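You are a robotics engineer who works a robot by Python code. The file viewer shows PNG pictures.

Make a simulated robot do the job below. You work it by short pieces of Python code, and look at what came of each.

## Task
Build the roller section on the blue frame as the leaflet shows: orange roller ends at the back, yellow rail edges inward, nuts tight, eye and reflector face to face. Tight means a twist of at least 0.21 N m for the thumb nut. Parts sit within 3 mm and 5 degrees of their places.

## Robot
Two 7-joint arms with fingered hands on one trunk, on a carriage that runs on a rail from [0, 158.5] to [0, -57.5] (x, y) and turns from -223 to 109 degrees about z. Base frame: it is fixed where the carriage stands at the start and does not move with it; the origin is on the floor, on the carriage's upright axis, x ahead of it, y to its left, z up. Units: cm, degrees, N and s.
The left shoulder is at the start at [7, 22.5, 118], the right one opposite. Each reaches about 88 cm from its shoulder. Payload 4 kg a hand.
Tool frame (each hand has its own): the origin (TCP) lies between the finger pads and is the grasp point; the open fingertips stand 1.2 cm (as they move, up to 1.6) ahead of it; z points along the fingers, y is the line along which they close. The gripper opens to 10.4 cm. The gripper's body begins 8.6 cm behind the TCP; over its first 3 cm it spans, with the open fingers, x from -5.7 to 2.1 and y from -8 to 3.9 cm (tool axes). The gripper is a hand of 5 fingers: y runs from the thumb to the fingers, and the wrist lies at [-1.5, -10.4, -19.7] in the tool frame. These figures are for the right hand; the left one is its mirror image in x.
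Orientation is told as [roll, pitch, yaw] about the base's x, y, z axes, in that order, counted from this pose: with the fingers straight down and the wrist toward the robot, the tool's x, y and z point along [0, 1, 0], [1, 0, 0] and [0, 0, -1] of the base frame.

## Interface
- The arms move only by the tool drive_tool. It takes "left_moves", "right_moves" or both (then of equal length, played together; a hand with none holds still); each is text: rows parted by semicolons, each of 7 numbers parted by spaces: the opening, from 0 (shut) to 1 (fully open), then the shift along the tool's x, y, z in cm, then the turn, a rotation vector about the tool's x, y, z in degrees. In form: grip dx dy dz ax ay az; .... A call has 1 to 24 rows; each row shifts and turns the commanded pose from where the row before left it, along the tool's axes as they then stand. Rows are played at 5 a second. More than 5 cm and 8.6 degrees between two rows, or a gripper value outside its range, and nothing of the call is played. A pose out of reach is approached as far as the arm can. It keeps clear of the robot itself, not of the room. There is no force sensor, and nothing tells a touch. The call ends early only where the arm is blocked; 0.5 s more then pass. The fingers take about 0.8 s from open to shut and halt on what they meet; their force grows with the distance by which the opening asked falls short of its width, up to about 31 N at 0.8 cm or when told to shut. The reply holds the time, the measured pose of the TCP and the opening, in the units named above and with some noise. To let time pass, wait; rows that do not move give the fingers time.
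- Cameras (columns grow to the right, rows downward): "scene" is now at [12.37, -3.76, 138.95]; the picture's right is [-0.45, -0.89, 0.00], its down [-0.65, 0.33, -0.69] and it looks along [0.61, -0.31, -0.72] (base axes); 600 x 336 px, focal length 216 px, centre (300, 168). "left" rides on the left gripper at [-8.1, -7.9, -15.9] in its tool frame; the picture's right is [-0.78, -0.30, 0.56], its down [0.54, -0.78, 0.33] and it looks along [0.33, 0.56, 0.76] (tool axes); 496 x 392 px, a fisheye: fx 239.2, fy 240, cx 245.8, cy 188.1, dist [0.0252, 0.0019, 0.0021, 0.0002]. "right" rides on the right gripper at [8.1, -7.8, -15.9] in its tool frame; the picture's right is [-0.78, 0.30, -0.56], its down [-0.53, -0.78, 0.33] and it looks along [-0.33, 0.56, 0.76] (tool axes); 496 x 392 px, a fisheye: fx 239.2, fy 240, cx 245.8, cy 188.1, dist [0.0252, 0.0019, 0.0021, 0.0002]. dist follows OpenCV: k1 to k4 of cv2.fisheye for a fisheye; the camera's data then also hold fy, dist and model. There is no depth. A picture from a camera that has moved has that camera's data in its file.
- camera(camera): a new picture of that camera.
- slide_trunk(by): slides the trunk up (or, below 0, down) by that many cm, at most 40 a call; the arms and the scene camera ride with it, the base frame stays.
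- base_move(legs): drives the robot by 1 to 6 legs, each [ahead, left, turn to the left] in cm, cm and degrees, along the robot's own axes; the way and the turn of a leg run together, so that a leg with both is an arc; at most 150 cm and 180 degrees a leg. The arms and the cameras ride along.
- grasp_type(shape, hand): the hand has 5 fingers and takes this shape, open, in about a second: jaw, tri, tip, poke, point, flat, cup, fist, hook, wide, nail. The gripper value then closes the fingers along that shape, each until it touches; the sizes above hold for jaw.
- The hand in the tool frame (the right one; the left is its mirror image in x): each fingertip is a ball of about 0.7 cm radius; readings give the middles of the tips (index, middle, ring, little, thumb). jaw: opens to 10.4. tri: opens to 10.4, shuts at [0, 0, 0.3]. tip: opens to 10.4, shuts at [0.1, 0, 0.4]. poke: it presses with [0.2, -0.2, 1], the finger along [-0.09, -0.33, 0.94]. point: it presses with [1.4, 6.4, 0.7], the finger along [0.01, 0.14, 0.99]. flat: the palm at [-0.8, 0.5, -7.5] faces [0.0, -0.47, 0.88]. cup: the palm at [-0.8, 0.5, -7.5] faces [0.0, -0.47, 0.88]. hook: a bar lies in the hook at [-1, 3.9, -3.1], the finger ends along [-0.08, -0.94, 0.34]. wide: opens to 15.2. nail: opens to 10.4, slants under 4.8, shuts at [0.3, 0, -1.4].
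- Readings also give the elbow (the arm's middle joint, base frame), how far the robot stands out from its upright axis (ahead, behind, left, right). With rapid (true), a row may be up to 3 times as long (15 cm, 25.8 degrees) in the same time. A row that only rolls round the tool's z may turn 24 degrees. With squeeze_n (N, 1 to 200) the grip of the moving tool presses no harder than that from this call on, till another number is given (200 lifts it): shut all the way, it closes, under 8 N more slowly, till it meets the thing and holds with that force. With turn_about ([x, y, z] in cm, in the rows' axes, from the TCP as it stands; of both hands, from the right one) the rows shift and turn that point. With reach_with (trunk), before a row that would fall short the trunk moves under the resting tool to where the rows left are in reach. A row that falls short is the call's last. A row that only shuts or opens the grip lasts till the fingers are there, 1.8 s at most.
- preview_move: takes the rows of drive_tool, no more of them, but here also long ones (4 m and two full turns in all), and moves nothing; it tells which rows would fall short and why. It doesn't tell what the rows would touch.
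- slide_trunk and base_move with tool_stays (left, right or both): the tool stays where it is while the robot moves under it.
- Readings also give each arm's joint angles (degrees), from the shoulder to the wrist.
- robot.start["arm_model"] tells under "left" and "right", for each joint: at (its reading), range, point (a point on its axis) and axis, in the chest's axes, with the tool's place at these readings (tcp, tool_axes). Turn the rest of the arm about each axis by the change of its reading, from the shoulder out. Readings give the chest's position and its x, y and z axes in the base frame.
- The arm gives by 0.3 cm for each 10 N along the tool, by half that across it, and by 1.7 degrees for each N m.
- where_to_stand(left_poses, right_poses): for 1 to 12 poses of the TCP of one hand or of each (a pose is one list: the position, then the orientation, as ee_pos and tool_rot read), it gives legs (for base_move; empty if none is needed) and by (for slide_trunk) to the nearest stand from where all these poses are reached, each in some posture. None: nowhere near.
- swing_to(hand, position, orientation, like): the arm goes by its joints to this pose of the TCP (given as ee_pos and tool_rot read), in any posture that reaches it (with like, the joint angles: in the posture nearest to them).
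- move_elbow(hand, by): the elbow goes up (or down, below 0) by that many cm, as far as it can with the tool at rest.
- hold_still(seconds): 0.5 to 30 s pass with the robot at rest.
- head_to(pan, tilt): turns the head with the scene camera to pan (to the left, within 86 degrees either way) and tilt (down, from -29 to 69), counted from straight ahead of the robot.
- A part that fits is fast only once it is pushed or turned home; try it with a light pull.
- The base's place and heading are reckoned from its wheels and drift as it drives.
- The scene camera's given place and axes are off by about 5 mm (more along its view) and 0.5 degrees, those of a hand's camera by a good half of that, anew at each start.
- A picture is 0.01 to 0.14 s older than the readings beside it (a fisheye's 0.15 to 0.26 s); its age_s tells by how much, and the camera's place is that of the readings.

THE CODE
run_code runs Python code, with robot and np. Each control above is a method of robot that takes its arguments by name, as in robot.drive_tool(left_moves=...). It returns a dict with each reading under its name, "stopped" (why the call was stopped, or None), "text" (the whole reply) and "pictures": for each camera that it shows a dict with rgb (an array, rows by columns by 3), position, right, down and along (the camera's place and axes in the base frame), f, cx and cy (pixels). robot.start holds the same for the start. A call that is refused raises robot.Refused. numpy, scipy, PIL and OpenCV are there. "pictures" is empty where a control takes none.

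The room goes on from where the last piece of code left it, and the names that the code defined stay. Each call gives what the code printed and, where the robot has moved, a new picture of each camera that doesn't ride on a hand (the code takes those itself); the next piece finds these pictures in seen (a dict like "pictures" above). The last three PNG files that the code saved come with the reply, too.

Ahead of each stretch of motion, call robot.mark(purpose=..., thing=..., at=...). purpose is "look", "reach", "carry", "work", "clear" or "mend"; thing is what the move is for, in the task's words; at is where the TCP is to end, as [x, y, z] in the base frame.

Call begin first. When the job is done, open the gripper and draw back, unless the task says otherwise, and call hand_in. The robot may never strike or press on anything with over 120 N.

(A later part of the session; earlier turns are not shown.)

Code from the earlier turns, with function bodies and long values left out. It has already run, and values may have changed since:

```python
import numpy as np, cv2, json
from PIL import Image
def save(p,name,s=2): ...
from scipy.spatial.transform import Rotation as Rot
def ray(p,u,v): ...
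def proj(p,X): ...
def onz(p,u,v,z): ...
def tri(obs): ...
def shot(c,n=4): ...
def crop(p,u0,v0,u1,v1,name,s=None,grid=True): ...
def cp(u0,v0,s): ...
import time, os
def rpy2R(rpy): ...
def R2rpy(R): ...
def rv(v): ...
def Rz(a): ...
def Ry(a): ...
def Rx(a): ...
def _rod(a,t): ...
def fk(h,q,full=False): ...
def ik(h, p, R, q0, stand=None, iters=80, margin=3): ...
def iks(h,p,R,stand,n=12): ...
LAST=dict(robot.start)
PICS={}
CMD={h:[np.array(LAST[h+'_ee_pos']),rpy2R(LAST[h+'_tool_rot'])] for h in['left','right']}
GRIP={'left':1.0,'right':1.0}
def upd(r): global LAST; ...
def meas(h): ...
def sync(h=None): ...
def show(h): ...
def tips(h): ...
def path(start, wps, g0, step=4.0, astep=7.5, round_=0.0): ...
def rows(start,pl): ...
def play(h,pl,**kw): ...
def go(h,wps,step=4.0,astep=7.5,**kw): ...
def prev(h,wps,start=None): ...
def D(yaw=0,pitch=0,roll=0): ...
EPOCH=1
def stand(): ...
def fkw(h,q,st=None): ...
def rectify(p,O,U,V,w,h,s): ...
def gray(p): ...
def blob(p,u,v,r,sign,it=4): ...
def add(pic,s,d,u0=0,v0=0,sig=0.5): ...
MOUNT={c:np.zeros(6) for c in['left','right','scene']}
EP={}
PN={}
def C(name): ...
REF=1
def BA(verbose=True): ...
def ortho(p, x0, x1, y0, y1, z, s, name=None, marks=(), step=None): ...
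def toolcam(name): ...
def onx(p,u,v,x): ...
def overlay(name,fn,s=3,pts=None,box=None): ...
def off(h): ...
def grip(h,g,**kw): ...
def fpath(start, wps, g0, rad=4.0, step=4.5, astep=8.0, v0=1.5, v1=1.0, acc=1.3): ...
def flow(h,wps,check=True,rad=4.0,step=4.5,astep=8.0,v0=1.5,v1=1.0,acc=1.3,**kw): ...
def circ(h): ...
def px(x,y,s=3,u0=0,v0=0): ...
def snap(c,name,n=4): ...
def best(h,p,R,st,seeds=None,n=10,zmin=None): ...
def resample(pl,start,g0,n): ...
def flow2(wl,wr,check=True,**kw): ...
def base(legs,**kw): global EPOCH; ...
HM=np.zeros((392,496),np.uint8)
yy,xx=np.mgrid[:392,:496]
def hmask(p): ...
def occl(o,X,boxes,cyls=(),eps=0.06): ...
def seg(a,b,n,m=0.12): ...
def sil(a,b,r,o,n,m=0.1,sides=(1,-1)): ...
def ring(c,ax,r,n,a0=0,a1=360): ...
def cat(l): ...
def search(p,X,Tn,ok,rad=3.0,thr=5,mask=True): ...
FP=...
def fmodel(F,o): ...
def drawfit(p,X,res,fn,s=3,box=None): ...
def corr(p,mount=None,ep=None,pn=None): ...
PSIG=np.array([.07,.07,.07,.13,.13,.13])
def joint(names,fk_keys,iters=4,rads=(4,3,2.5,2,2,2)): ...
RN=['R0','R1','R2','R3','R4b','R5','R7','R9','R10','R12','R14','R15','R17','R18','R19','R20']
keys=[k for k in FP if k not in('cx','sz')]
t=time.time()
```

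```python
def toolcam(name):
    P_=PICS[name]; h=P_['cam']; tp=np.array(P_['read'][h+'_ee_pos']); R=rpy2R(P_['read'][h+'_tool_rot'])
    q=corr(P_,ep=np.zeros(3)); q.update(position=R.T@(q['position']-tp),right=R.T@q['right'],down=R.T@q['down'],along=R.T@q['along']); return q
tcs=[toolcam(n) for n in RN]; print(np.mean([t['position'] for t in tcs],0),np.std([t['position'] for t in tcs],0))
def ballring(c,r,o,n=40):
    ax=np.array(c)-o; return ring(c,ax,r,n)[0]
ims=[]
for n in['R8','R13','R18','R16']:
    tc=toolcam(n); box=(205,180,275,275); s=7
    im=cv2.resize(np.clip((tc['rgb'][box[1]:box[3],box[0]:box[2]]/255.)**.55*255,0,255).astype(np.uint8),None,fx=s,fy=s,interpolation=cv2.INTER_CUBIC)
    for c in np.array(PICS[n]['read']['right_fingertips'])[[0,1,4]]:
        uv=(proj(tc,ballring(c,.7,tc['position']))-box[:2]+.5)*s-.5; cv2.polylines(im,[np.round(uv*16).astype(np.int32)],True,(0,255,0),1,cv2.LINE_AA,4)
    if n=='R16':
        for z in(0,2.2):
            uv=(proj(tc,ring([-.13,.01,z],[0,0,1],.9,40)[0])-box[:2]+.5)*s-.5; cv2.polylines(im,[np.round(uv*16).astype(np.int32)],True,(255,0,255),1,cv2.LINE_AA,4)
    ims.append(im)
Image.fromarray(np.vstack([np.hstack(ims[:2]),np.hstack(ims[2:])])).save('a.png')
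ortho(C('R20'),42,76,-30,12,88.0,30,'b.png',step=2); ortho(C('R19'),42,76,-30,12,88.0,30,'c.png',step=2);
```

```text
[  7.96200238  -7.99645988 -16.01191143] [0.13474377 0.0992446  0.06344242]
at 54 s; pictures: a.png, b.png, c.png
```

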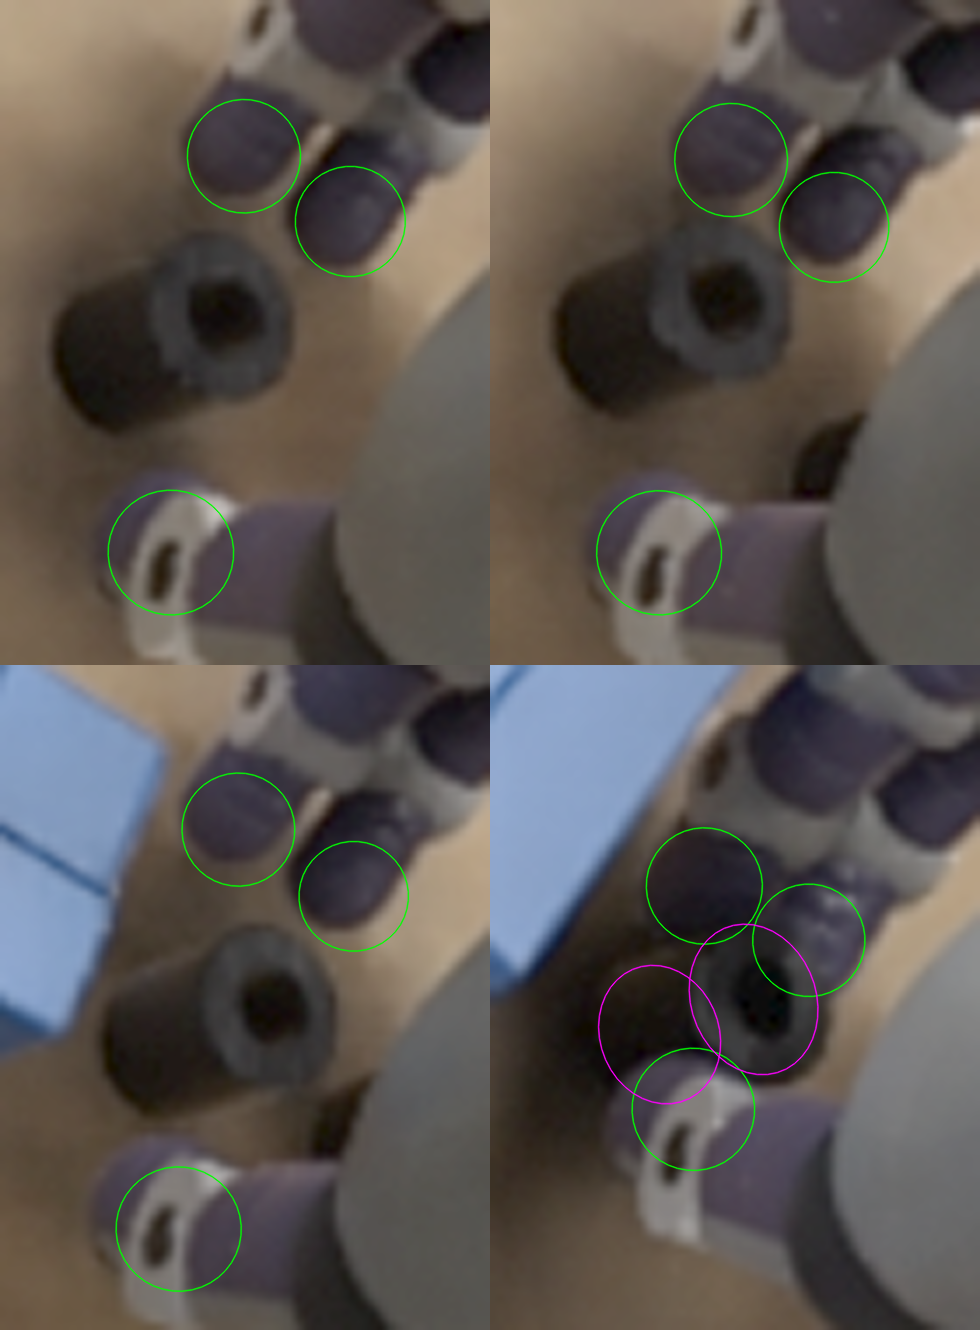

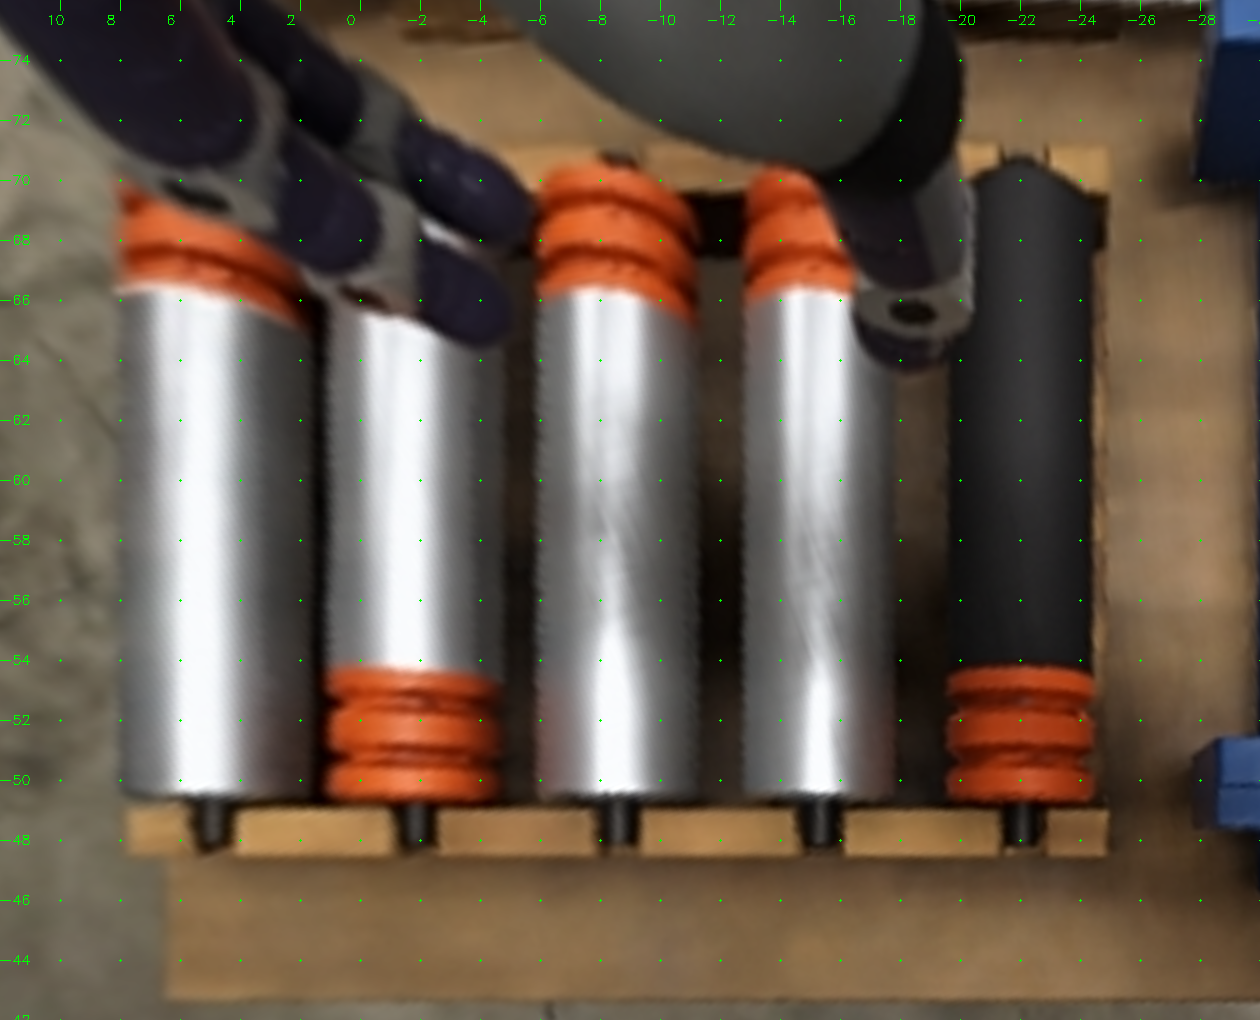

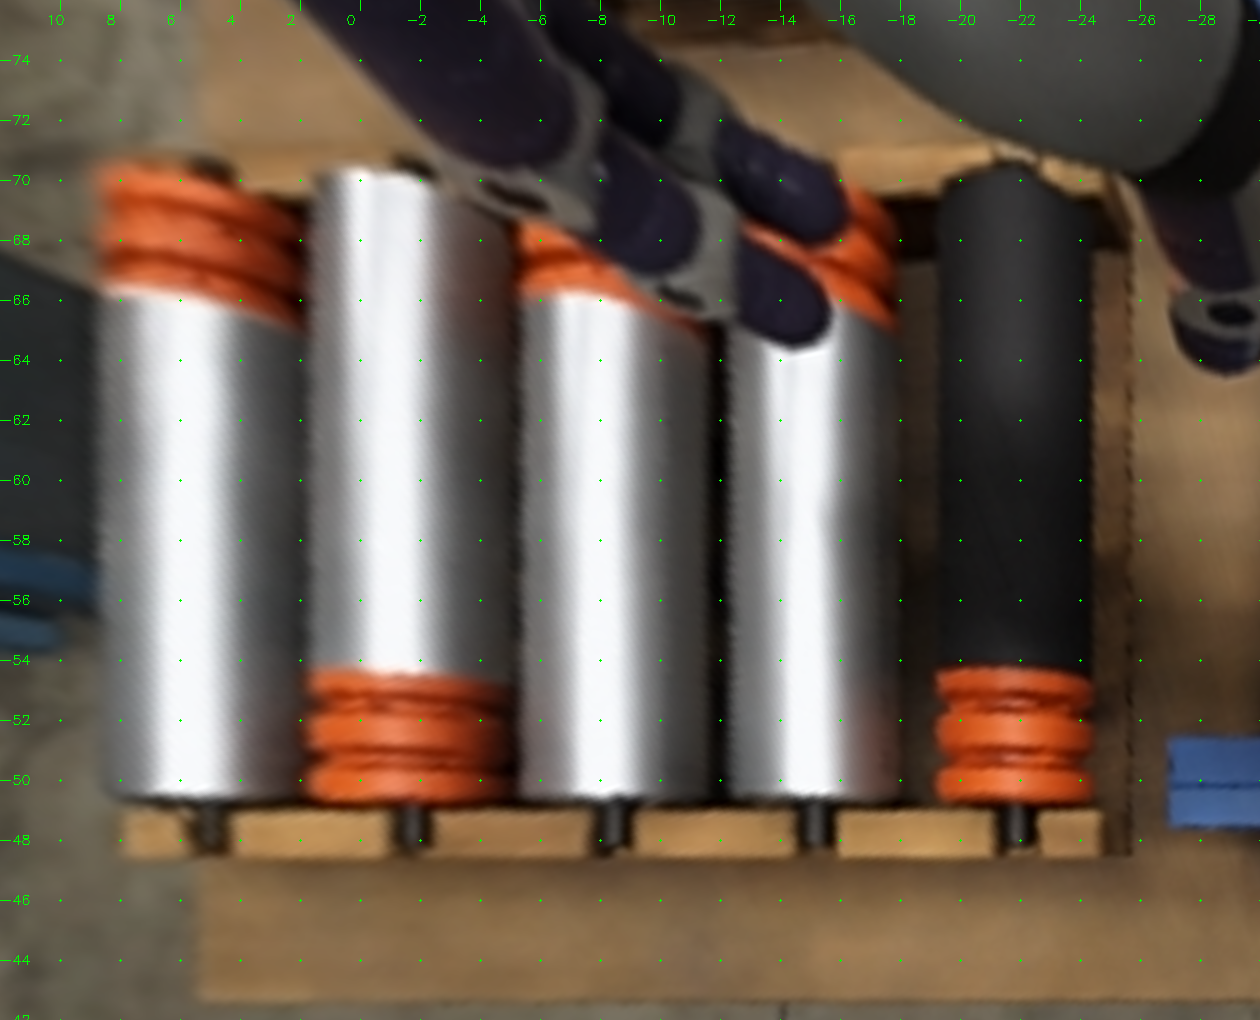

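```python
RN2=[n for n in RN if n not in('R7',)]
# camera pose in tool frame as given
rowsA=[]
for n in RN2:
    P_=PICS[n]; tp=np.array(P_['read']['right_ee_pos']); R=rpy2R(P_['read']['right_tool_rot'])
    Rc=np.stack([P_['right'],P_['down'],P_['along']],1); U,_,Vt=np.linalg.svd(Rc); Rc=U@Vt
    rowsA.append((R.T@(P_['position']-tp),R.T@Rc))
NOMp=np.mean([a for a,b in rowsA],0); NOMR=Rot.from_matrix([b for a,b in rowsA]).mean().as_matrix(); print(NOMp,NOMR.T.round(3))
for n,(a,b) in zip(RN2,rowsA):
    P_=PICS[n]; R=rpy2R(P_['read']['right_tool_rot'])
    dR=b@NOMR.T; dt=a-dR@NOMp   # implied TCP shift of the camera data, tool frame
    print(n,'camdata-reading',(R@dt).round(2),(R@np.degrees(Rot.from_matrix(dR).as_rotvec())).round(2),' true-camdata',PN[n].round(2))
```

```text
[  8.12291956  -7.76380494 -15.95561915] [[-0.776  0.295 -0.557]
 [-0.535 -0.777  0.333]
 [-0.335  0.556  0.761]]
R0 camdata-reading [ 0.02  0.13 -0.02] [ 0.13  0.06 -0.05]  true-camdata [-0.01 -0.   -0.01 -0.14 -0.03  0.04]
R1 camdata-reading [ 0.    0.23 -0.02] [-0.    0.01 -0.04]  true-camdata [-0.07 -0.13  0.05 -0.05  0.01  0.04]
R2 camdata-reading [ 0.01 -0.14 -0.09] [ 0.12 -0.06  0.11]  true-camdata [-0.01 -0.01  0.01 -0.24  0.39 -0.02]
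R3 camdata-reading [0.1  0.25 0.1 ] [ 0.04  0.08 -0.09]  true-camdata [ 0.06 -0.16 -0.05  0.14 -0.15  0.04]
R4b camdata-reading [0.13 0.04 0.06] [-0.15 -0.04  0.09]  true-camdata [-0.08  0.09 -0.01  0.05 -0.03 -0.06]
R5 camdata-reading [ 0.05 -0.05 -0.  ] [ 0.02 -0.09 -0.09]  true-camdata [ 0.07  0.03 -0.02 -0.01 -0.01  0.07]
R9 camdata-reading [ 0.16 -0.09 -0.01] [-0.08 -0.14  0.06]  true-camdata [-0.06 -0.04  0.02  0.07 -0.   -0.05]
R10 camdata-reading [ 0.21 -0.13  0.04] [-0.02 -0.14  0.04]  true-camdata [-0.02  0.12 -0.01  0.01  0.01  0.01]
R12 camdata-reading [ 0.09  0.12 -0.02] [ 0.08  0.05 -0.06]  true-camdata [ 0.08  0.08  0.06  0.01 -0.02  0.07]
R14 camdata-reading [-0.03  0.21 -0.12] [ 0.13  0.04 -0.09]  true-camdata [-0.    0.02 -0.02 -0.05  0.    0.01]
R15 camdata-reading [-0.09  0.22 -0.04] [ 0.02 -0.02 -0.14]  true-camdata [ 0.03  0.01  0.04 -0.   -0.01  0.01]
R17 camdata-reading [-0.09  0.06 -0.08] [-0.04 -0.06  0.11]  true-camdata [ 0.06 -0.05  0.05  0.   -0.05 -0.03]
R18 camdata-reading [0.07 0.12 0.04] [-0.04 -0.18  0.14]  true-camdata [-0.11 -0.02 -0.14  0.   -0.08  0.01]
R19 camdata-reading [ 0.14 -0.03  0.06] [-0.12  0.07 -0.  ]  true-camdata [ 0.06 -0.08  0.09  0.13  0.01 -0.09]
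R20 camdata-reading [0.06 0.1  0.09] [0.09 0.11 0.01]  true-camdata [ 0.02  0.   -0.02 -0.01 -0.01 -0.01]
at 54 s; pictures: none, as the robot has not moved
```

```python
NOM={'right':(NOMp,NOMR)}
def blend(P_):
    h=P_['cam']
    if h not in NOM or 'raw' in P_: return
    P_['raw']={k:P_[k] for k in('position','right','down','along')}
    tp=np.array(P_['read'][h+'_ee_pos']); R=rpy2R(P_['read'][h+'_tool_rot'])
    Rc=np.stack([P_['right'],P_['down'],P_['along']],1); U,_,Vt=np.linalg.svd(Rc); Rc=U@Vt
    R2_=Rc@NOM[h][1].T; t2=P_['position']-R2_@NOM[h][0]
    R=Rot.from_matrix([R,R2_]).mean().as_matrix(); tp=(tp+t2)/2; Rc=R@NOM[h][1]
    P_.update(position=tp+R@NOM[h][0],right=Rc[:,0],down=Rc[:,1],along=Rc[:,2])
for P_ in PICS.values(): blend(P_)
def snap(c,name,n=4):
    p=shot(c,n); p['cam']=c; p['read']=dict(LAST); p['epoch']=EPOCH; p['cmd']={h:[CMD[h][0].copy(),CMD[h][1].copy()] for h in CMD}; blend(p); PICS[name]=p; PN.pop(name,None); return p
def camT(h):
    m=MOUNT[h]; return NOM[h][0]+NOM[h][1]@m[:3],NOM[h][1]@rv(m[3:])
def tcpof(name):
    p=C(name); a,b=camT(p['cam']); R=np.stack([p['right'],p['down'],p['along']],1)@b.T; return p['position']-R@a,R
def toolcam(name):
    q=dict(PICS[name]); a,b=camT(q['cam']); q.update(position=a,right=b[:,0],down=b[:,1],along=b[:,2]); return q
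PSIG=np.array([.07,.07,.07,.09,.09,.09])
for n in PN: PN[n]=np.zeros(6)
RN=[n for n in RN if n not in('R2',)]
joint(RN,keys,5)
RO=dict(R=2.4,hl=9.85,ar=.55,al=11.35,ol=4.0)
def rmodel(c,ax,o,RO=RO,n=14):
    # ax points to the orange end
    c=np.array(c,float); ax=np.array(ax,float)/np.linalg.norm(ax); R,hl=RO['R'],RO['hl']
    E=sil(c-ax*hl,c+ax*(hl-RO['ol']),R,o,n,.04)
    for sg in(-1,1):
        E+=sil(c+sg*ax*(hl+.1),c+sg*ax*RO['al'],RO['ar'],o,3,.25)
        E.append(ring(c+sg*ax*RO['al'],ax,RO['ar']-.03,12)); E.append(ring(c+sg*ax*hl,ax,R-.03,30))
    E.append(ring(c+ax*(hl-RO['ol']),ax,R,30))
    X,Tn=cat(E); return X,Tn,[(c-ax*hl,c+ax*hl,R),(c-ax*RO['al'],c+ax*RO['al'],RO['ar'])]
def gn(x0,views,prior=None,rads=(5,3,2.5,2),thr=5,soft=1.5,verbose=True):
    # views: list of (pic, fn(x)->(X,T,visible), mask)
    x=np.array(x0,float); xp=x.copy(); prior=np.ones(len(x)) if prior is None else np.array(prior,float)
    for it,rad in enumerate(rads):
        H=np.diag(1/prior**2); g=(x-xp)/prior**2; info=[]; out=[]
        for v in views:
            p,fn=v[:2]; p_=p(x) if callable(p) else p
            X,Tn,vis=fn(x); res=search(p_,X,Tn,vis,rad,thr,v[2] if len(v)>2 else True); mm,nrm,ok,b=res; out.append((p_,X,res))
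            if ok.sum()==0: info.append((0,0)); continue
            rs=lambda x:((proj(p(x) if callable(p) else p,fn(x)[0][ok])-mm[ok])*nrm[ok]).sum(1); r=rs(x)
            J=np.stack([(rs(x+np.eye(len(x))[j]*1e-3)-r)/1e-3 for j in range(len(x))],1)
            dist=np.linalg.norm(X[ok]-p_['position'],axis=1); sg=np.hypot(.35,.03*240/dist)
            w=1/sg**2/(1+(r/(sg*(2*soft if it==0 else soft)))**2); H+=J.T@(J*w[:,None]); g+=J.T@(w*r); info.append((int(ok.sum()),float(np.median(np.abs(r)).round(2))))
        x=x-np.linalg.solve(H,g)
    sd=np.sqrt(np.diag(np.linalg.inv(H)))
    if verbose: print('fit',x.round(2),'sd',sd.round(2),info)
    return x,out
OR=[1,-1,1,1,-1]
def trayfn(p):
    def fn(x):
        ro=dict(R=x[0],hl=x[1],ar=x[2],al=x[3],ol=x[4]); L=[rmodel([x[6+2*i],x[7+2*i],x[5]],[OR[i],0,0],p['position'],ro) for i in range(5)]
        X=np.concatenate([l[0] for l in L]); Tn=np.concatenate([l[1] for l in L]); cy=[c for l in L for c in l[2]]
        bx=[([47.5,-25,85],[49.1,8,x[5]-.45]),([69.5,-25,85],[71.1,8,x[5]-.45])]
        return X,Tn,~occl(p['position'],X,bx,cy,.1)
    return fn
x0=[2.4,9.85,.55,11.35,4.0,88.3]+[v for y in[4.5,-2.1,-8.8,-15.4,-22.1] for v in(59.3,y)]
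TR,out=gn(x0,[(C(n),trayfn(C(n))) for n in('R19','R20','R9')],rads=(4,3,2.5,2,2))
drawfit(*out[0],'a.png',5,(100,50,300,270)); drawfit(*out[1],'b.png',5,(80,90,280,320))
```

```text
{'xc': (np.float64(61.02), np.float64(0.03)), 'yc': (np.float64(-47.85), np.float64(0.03)), 'zt': (np.float64(92.4), np.float64(0.3)), 'yaw': (np.float64(-0.01), np.float64(0.06)), 'wi': (np.float64(10.08), np.float64(0.01)), 'wm': (np.float64(11.5), np.float64(0.01)), 'wo': (np.float64(12.63), np.float64(0.01)), 'yl': (np.float64(19.83), np.float64(0.02)), 'yr': (np.float64(-27.02), np.float64(0.03)), 'pitch': (np.float64(7.2), np.float64(0.01)), 'sw': (np.float64(1.57), np.float64(0.01)), 'sd': (np.float64(1.35), np.float64(0.02)), 'ey': (np.float64(-25.05), np.float64(0.03)), 'ew': (np.float64(0.74), np.float64(0.02)), 'c1': (np.float64(15.43), np.float64(0.02)), 'c2': (np.float64(-22.57), np.float64(0.02)), 'cw': (np.float64(1.87), np.float64(0.01)), 'cz': (np.float64(86.11), np.float64(0.3)), 'sx': (np.float64(11.37), np.float64(0.01)), 'sy': (np.float64(10.79), np.float64(0.01)), 'sr': (np.float64(0.38), np.float64(0.0)), 'tab': (np.float64(84.71), np.float64(0.3)), 'tx': (np.float64(42.13), np.float64(0.03))}
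right [ 0.08  0.32 -0.14 -0.01  0.22  0.33] [0.17 0.1  0.23 0.05 0.04 0.05]
ep 0 [-0.1  -0.15  0.06] [0.1  0.11 0.09]
ep 2 [0.09 0.16 0.03] [0.09 0.14 0.1 ]
R0 210 0.12 [-0.01 -0.    0.   -0.06  0.05  0.03] 
R1 270 0.13 [-0.09 -0.09  0.05 -0.02  0.09  0.04] 
R3 221 0.15 [ 0.09 -0.06  0.    0.15 -0.05 -0.  ] 
R4b 182 0.15 [-0.07  0.1   0.01 -0.06  0.   -0.01] 
R5 140 0.17 [ 0.04 -0.   -0.03 -0.04 -0.01  0.04] 
R7 53 0.22 [ 0.04  0.1   0.05  0.07 -0.11  0.  ] 
R9 128 0.19 [-0.04 -0.08  0.02 -0.02  0.01 -0.02] 
R10 126 0.17 [ 0.02  0.07 -0.   -0.04 -0.    0.02] 
R12 62 0.21 [ 0.11  0.09  0.05  0.03 -0.03 -0.  ] [-0.12 -0.06  0.15]
R14 99 0.3 [-0.01  0.04 -0.08  0.03  0.01  0.01] [-0.03 -0.01  0.15]
R15 88 0.3 [-0.02 -0.04 -0.04  0.01  0.04 -0.05] [ 0.14 -0.16  0.24]
R17 74 0.17 [ 0.   -0.07 -0.01 -0.01 -0.05 -0.  ] [-0.01  0.    0.13]
R18 67 0.17 [-0.11  0.01 -0.13 -0.04 -0.08  0.01] [ 0.1  -0.09  0.18]
R19 110 0.22 [ 0.04 -0.09  0.11  0.05  0.03 -0.09] [-0.03 -0.03  0.01]
R20 70 0.21 [ 0.01  0.    0.01 -0.02  0.01 -0.  ] [0. 0. 0.]
fit [  2.4    9.71   0.61  11.31   3.91  88.3   59.06   4.4   58.98  -2.22  59.05  -8.84  59.03 -15.44  59.01 -22.05] sd [0.   0.01 0.01 0.01 0.01 0.01 0.01 0.02 0.01 0.02 0.01 0.01 0.01 0.01 0.01 0.01] [(417, 0.28), (409, 0.26), (152, 0.42)]
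at 54 s; pictures: a.png, b.png
```

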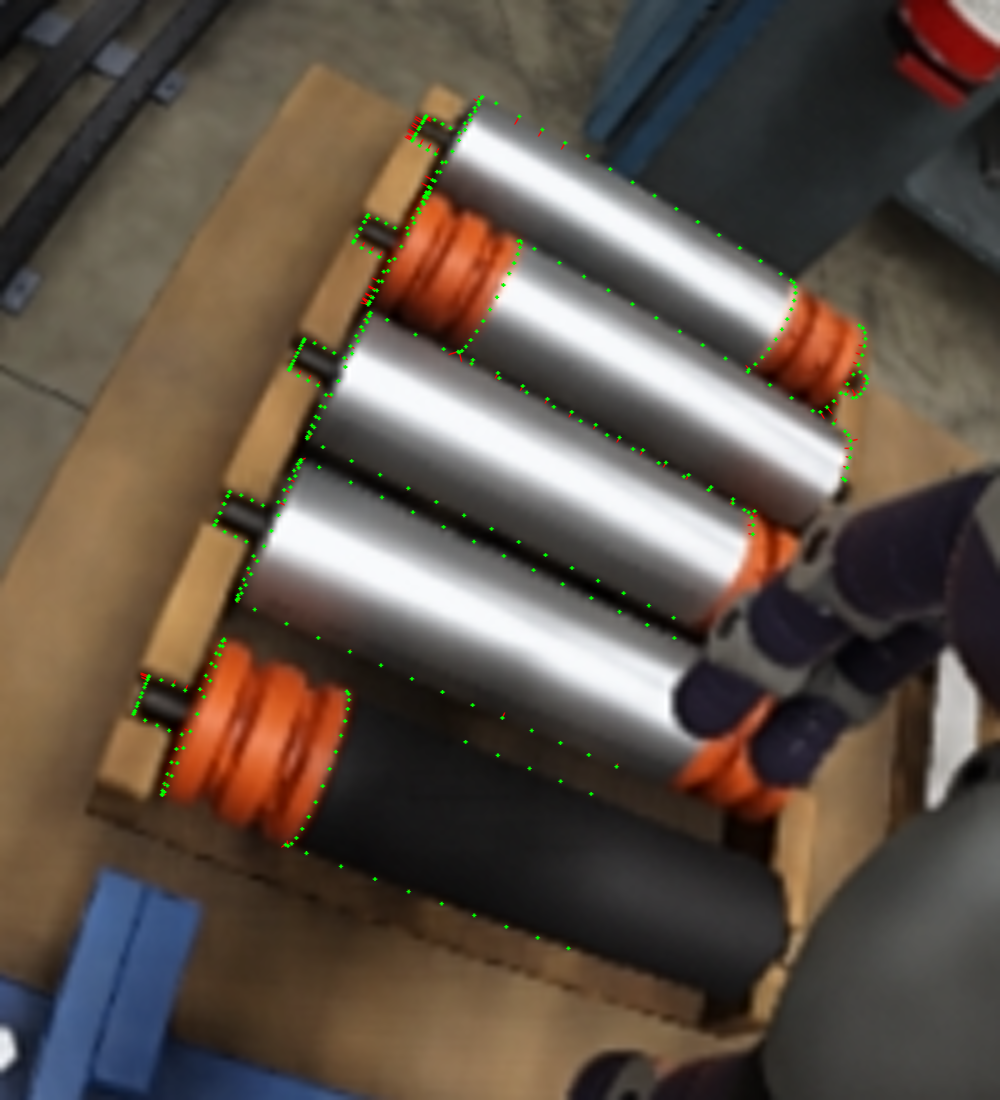

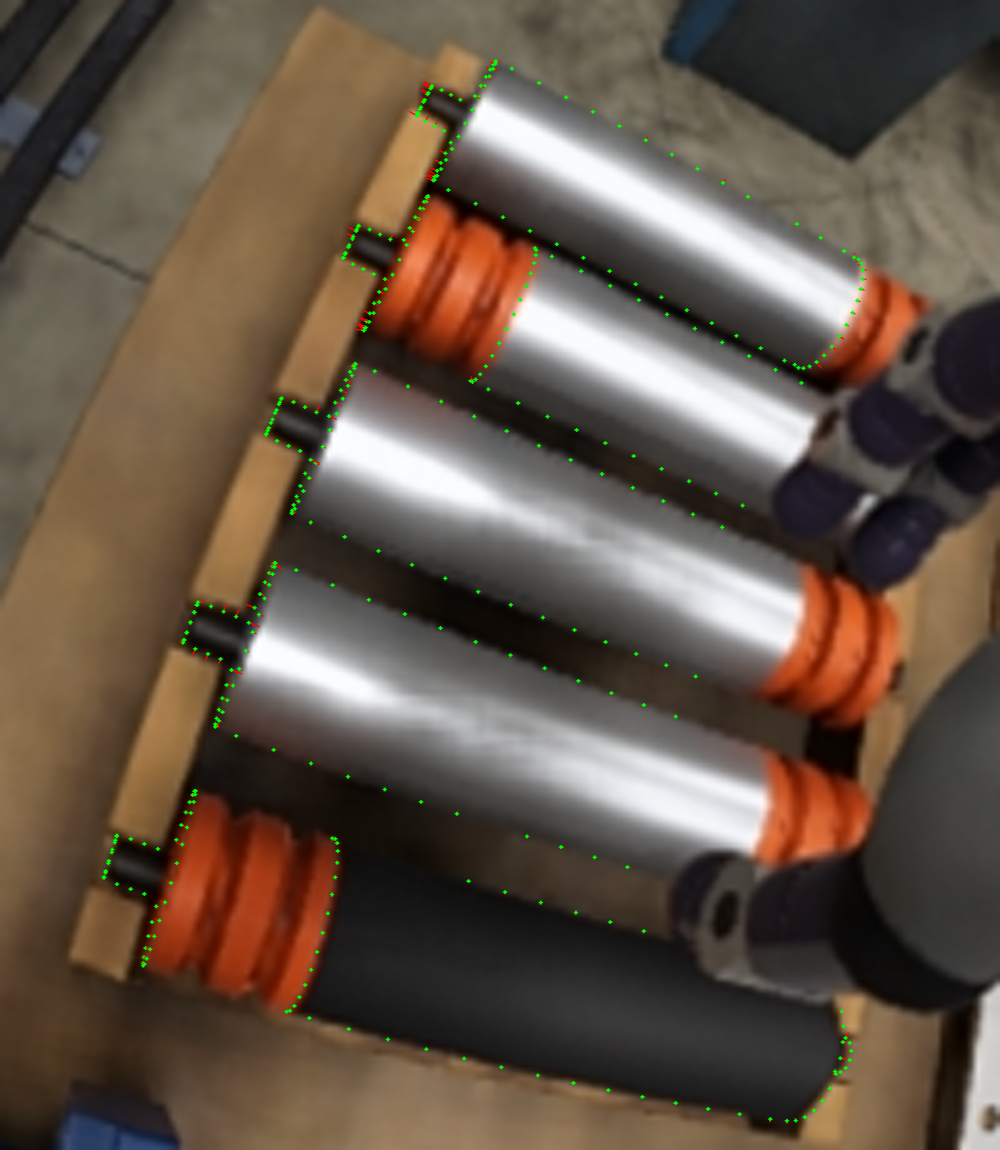

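```python
RO.update(R=2.4,hl=9.71,ar=.59,al=11.3,ol=3.91)
def toRead(X,R=None):
    e=EP.get(EPOCH,np.zeros(3)); c=np.array([0,LAST['chest position'][1],0]); B=Rz(e[2])
    x=B.T@(np.array(X,float)-c-[e[0],e[1],0])+c
    return x if R is None else (x,B.T@R)
def W(X,R,g=None,*a):
    x,r=toRead(X,R); return (x,r,g,*a)
RC=np.array([0,-.05,.35])
ROLL=[np.array([TR[6+2*i],TR[7+2*i],TR[5]]) for i in range(5)]
def tray_check(name,i,left):
    p=C(name)
    def fn(x):
        L=[rmodel(ROLL[j]+x[:3],Rz(x[3])@[OR[j],0,0],p['position']) for j in left]
        X,Tn=L[0][:2]; cy=[c for l in L for c in l[2]]
        bx=[([47.3,-25,85],[48.9,8,87.85]),([69.2,-25,85],[70.8,8,87.85])]
        return X,Tn,~occl(p['position'],X,bx,cy,.1)
    x,out=gn([0,0,0,0],[(p,fn)],prior=[.3,.3,.1,.3]); drawfit(*out[0],'a.png'); return x
robot.mark(purpose='reach',thing='first roller',at=[59,4.4,88.7])
Rg=D(90)@Rx(8); g=ROLL[0]-Rg@RC
flow('right',[W(g-Rg@[0,0,11],Rg,0.51),W(g-Rg@[0,0,3.5],Rg,0.51)]); show('right'); print(LAST['right_fingertips'])
snap('right','R21'); d=tray_check('R21',0,[0,1,2,3,4]); print(tcpof('R21')[0]-(g-Rg@[0,0,3.5]))
```

```text
right t 56.7 pos [58.95  5.02 92.47] rot [0.0, 8.0, 90.3] gap 5.34 | meas-cmd [-0.03  0.22  0.37] [-0.   -0.    0.33] 
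   q [82.0, -7.1, -83.0, 47.5, 96.7, -67.5, -39.6] elbow [40.33, -27.46, 113.19] chest [0.04, -10.98, 117.91]
[[0.96, 3.43, 0.37], [-0.8, 3.33, 0.43], [-2.5, -0.67, -5.54], [-3.72, -0.85, -6.22], [-0.03, -3.59, 0.32]]
fit [-0.18  0.09 -0.3   0.09] sd [0.01 0.01 0.03 0.09] [(56, 0.3)]
[0.00228942 0.26509043 0.3408477 ]
at 57 s; pictures: scene, a.png
```

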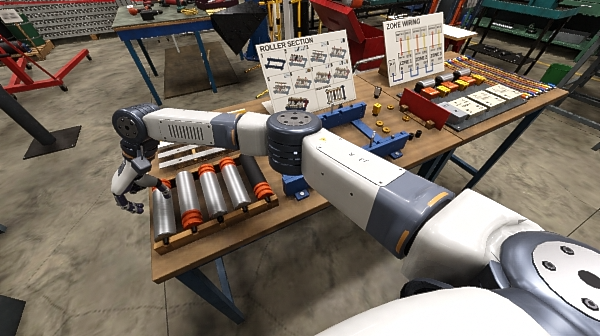

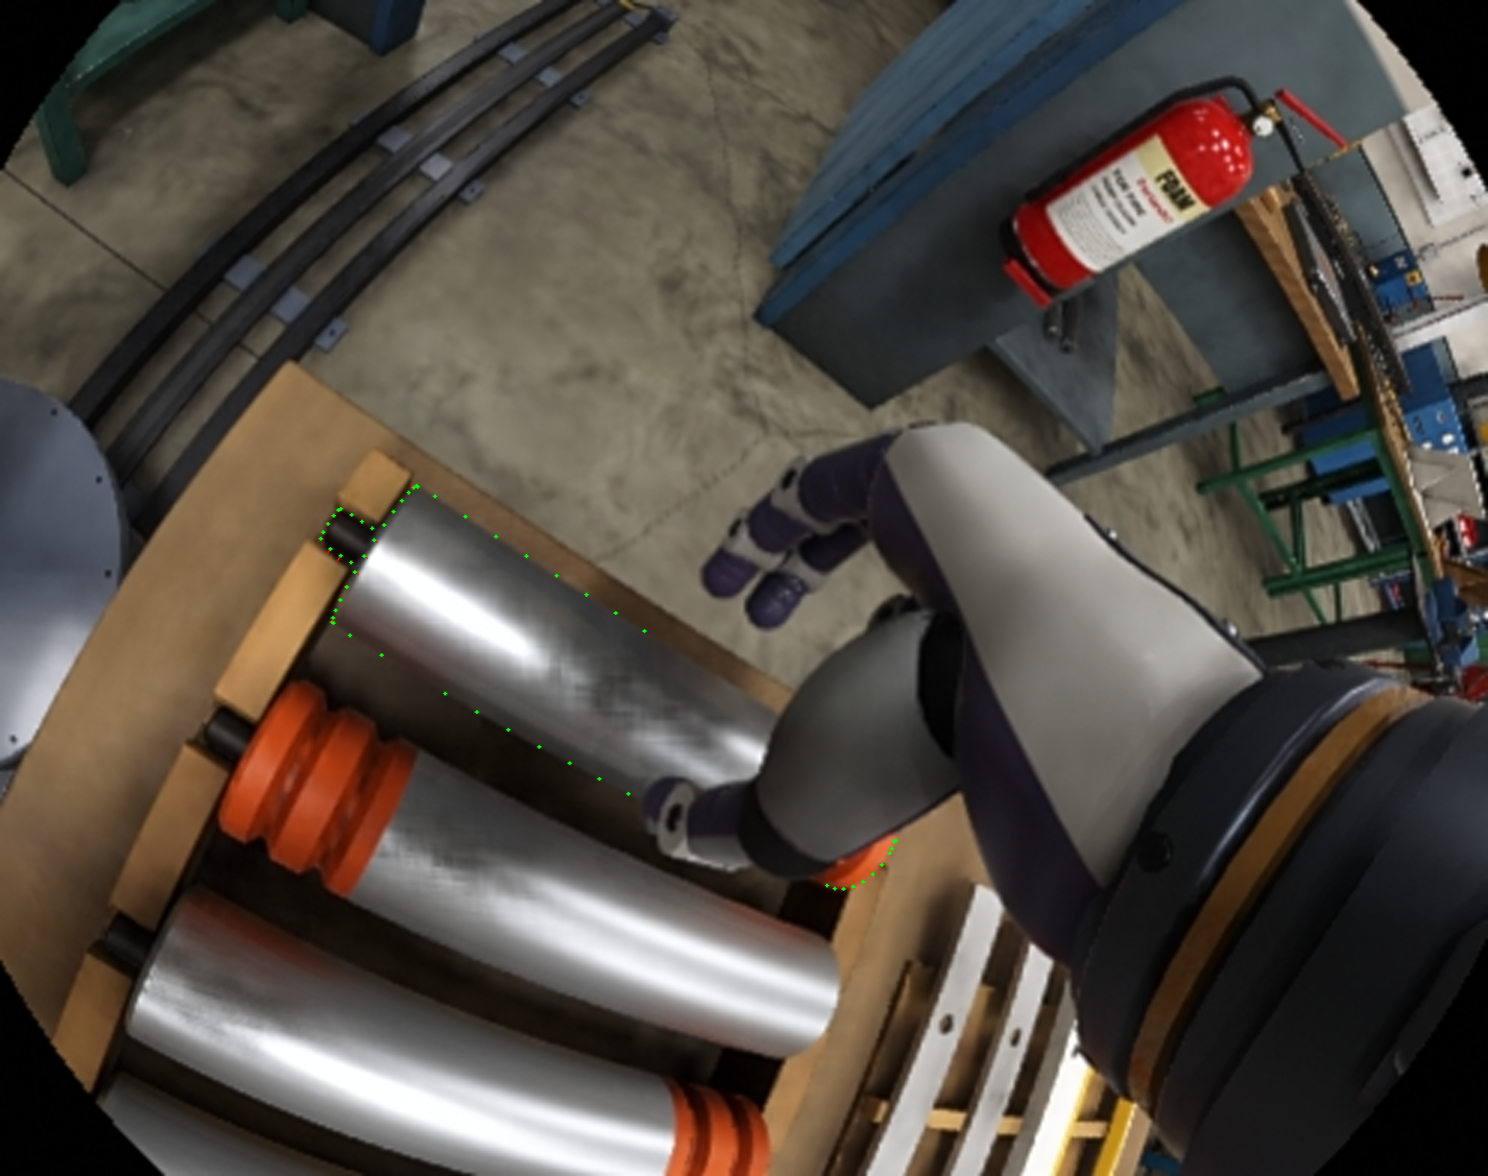

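```python
def rel(h,name,Xt,Rt=None):
    # commanded pose that takes the true TCP of picture 'name' to (Xt,Rt) in the map
    t,R=tcpof(name); c=PICS[name]['cmd'][h]; e=EP.get(EPOCH,np.zeros(3)); B=Rz(e[2])
    return c[0]+B.T@(np.array(Xt)-t),(c[1] if Rt is None else c[1]@R.T@Rt)
x,R=rel('right','R21',g+d[:3]*[1,1,.6],Rg)
go('right',[(x,R,0.51,1.3)]); show('right')
snap('right','R22'); d2=tray_check('R22',0,[0,1,2,3,4]); t,Rt=tcpof('R22'); print('roller in tool',Rt.T@(ROLL[0]+d2[:3]-t))
```

```text
right t 58.6 pos [58.79  4.32 88.28] rot [0.0, 8.1, 89.8] gap 5.33 | meas-cmd [-0.01  0.18  0.16] [-0.13  0.05  0.09] 
   q [78.7, -5.9, -85.5, 48.3, 96.2, -63.8, -40.4] elbow [39.94, -27.99, 111.48] chest [0.04, -10.9, 117.96]
fit [-0.03  0.11  0.03 -0.14] sd [0.01 0.01 0.04 0.1 ] [(45, 0.23)]
roller in tool [-0.08096424  0.01413593  0.03482648]
at 59 s; pictures: scene, a.png
```

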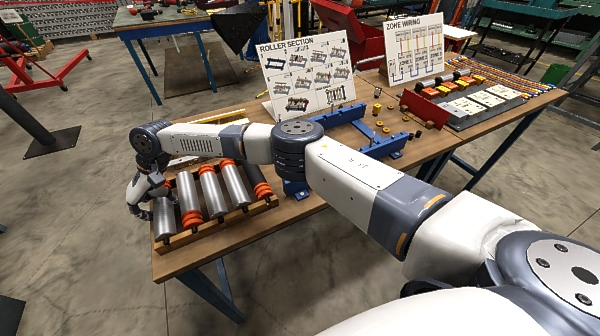

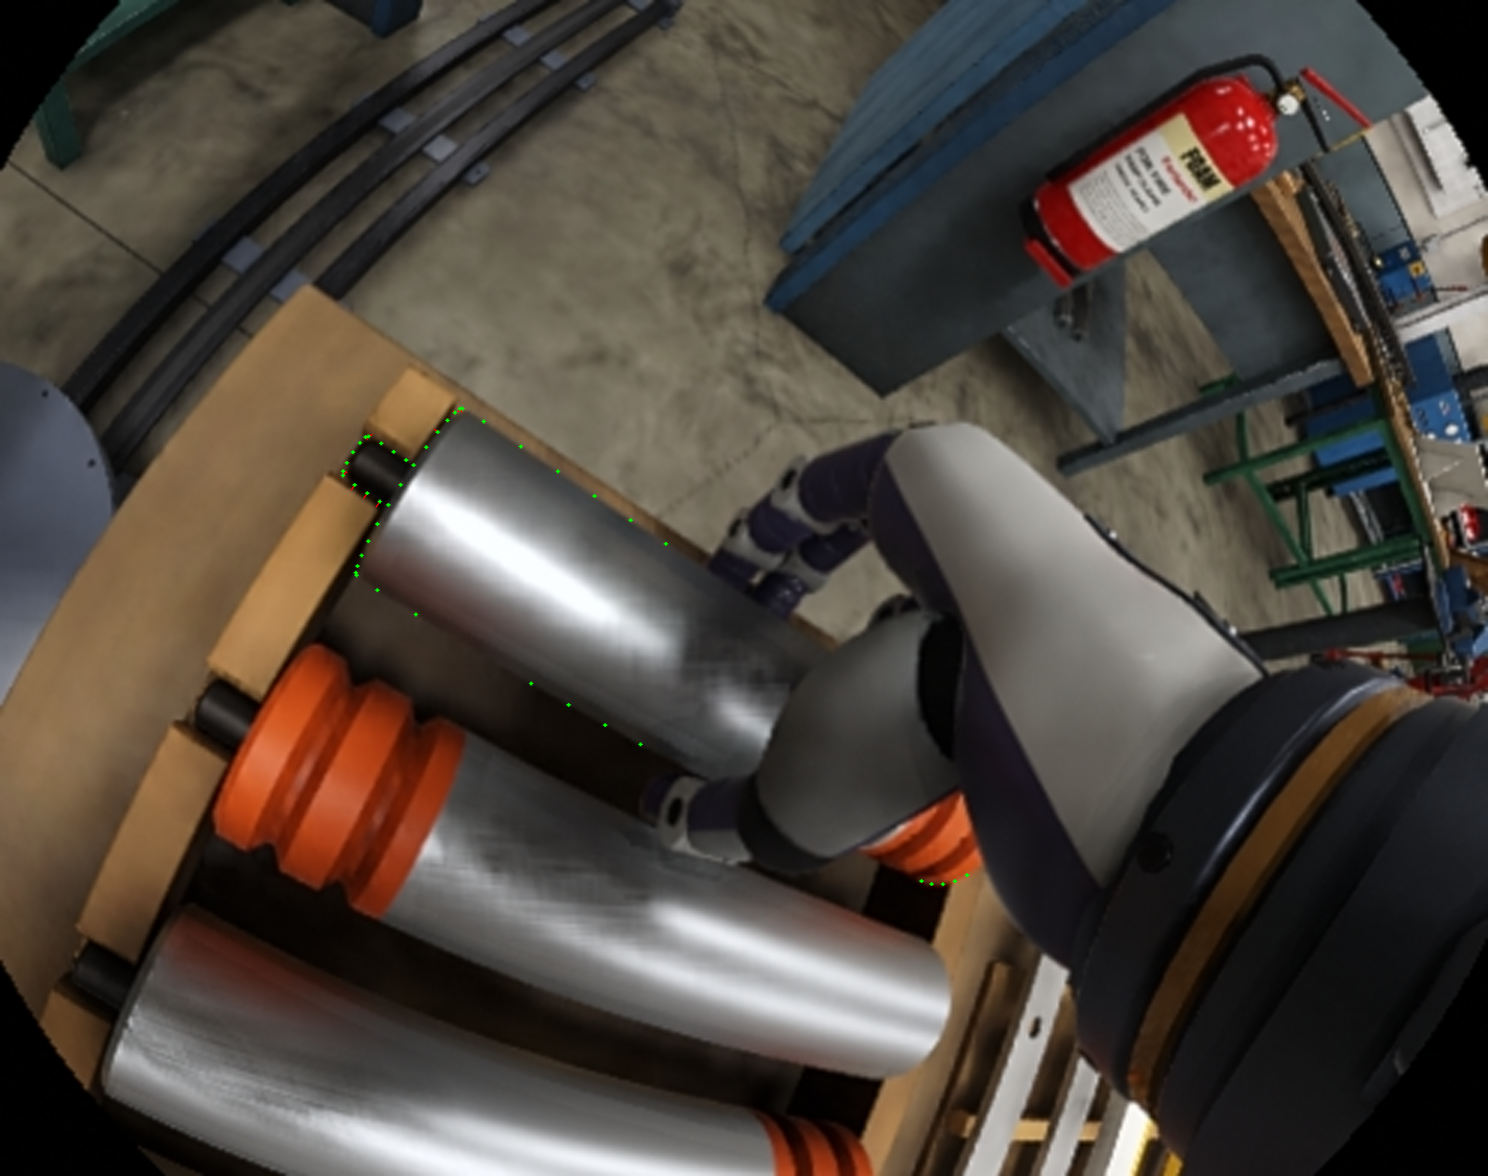

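```python
def inhand(name,x0,sgn,fn_='a.png',prior=(.5,.5,.5,3,3),rads=(6,4,2.5,2)):
    p=toolcam(name)
    def fn(x):
        ax=Rz(x[3])@Ry(x[4])@[sgn,0,0]; X,Tn,cy=rmodel(x[:3],ax,p['position'],n=24); return X,Tn,~occl(p['position'],X,[],cy,.1)
    x,out=gn(x0,[(p,fn)],prior=prior,rads=rads); drawfit(*out[0],fn_); return x
grip('right',0,squeeze_n=25); show('right'); print(LAST['right_fingertips'])
snap('right','R23'); h0=inhand('R23',[-.08,0,.03,0,0],-1,'b.png')
robot.mark(purpose='carry',thing='first roller',at=[61,-55,92])
p=CMD['right'][0]
go('right',[(p+[0,0,1.5],None,0,.75),(p+[0,0,7],None,0,2.5)]); show('right'); print(LAST['right_fingertips'])
snap('right','R24'); h1=inhand('R24',h0,-1)
```

```text
right t 59.9 pos [58.77  4.33 88.19] rot [0.1, 8.1, 89.9] gap 3.74 | meas-cmd [-0.03  0.19  0.07] [-0.13  0.14  0.18] 
   q [78.7, -5.9, -85.5, 48.3, 96.2, -63.8, -40.5] elbow [40.02, -28.02, 111.53] chest [0.05, -10.92, 117.96]
[[0.94, 2.71, 0.38], [-0.91, 2.79, 0.34], [-2.39, -0.73, -6.13], [-3.44, -0.84, -6.7], [0.03, -2.79, 0.27]]
fit [-0.08  0.07  0.01 -0.01 -0.23] sd [0.01 0.02 0.04 0.13 0.28] [(56, 0.14)]
right t 61.8 pos [58.86  4.4  95.25] rot [0.1, 8.1, 89.8] gap 3.66 | meas-cmd [0.06 0.26 0.13] [-0.13  0.14  0.08] 
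   q [85.5, -5.1, -83.7, 50.9, 99.2, -68.7, -37.0] elbow [40.55, -28.45, 115.22] chest [-0.03, -10.98, 117.58]
[[0.94, 2.71, 0.38], [-0.78, 2.81, 0.43], [-2.48, -0.47, -6.48], [-3.7, -0.6, -7.06], [0.03, -2.79, 0.27]]
fit [-0.16  0.09  0.1  -0.26  1.28] sd [0.01 0.02 0.04 0.13 0.29] [(57, 0.27)]
at 62 s; pictures: scene, b.png, a.png
```

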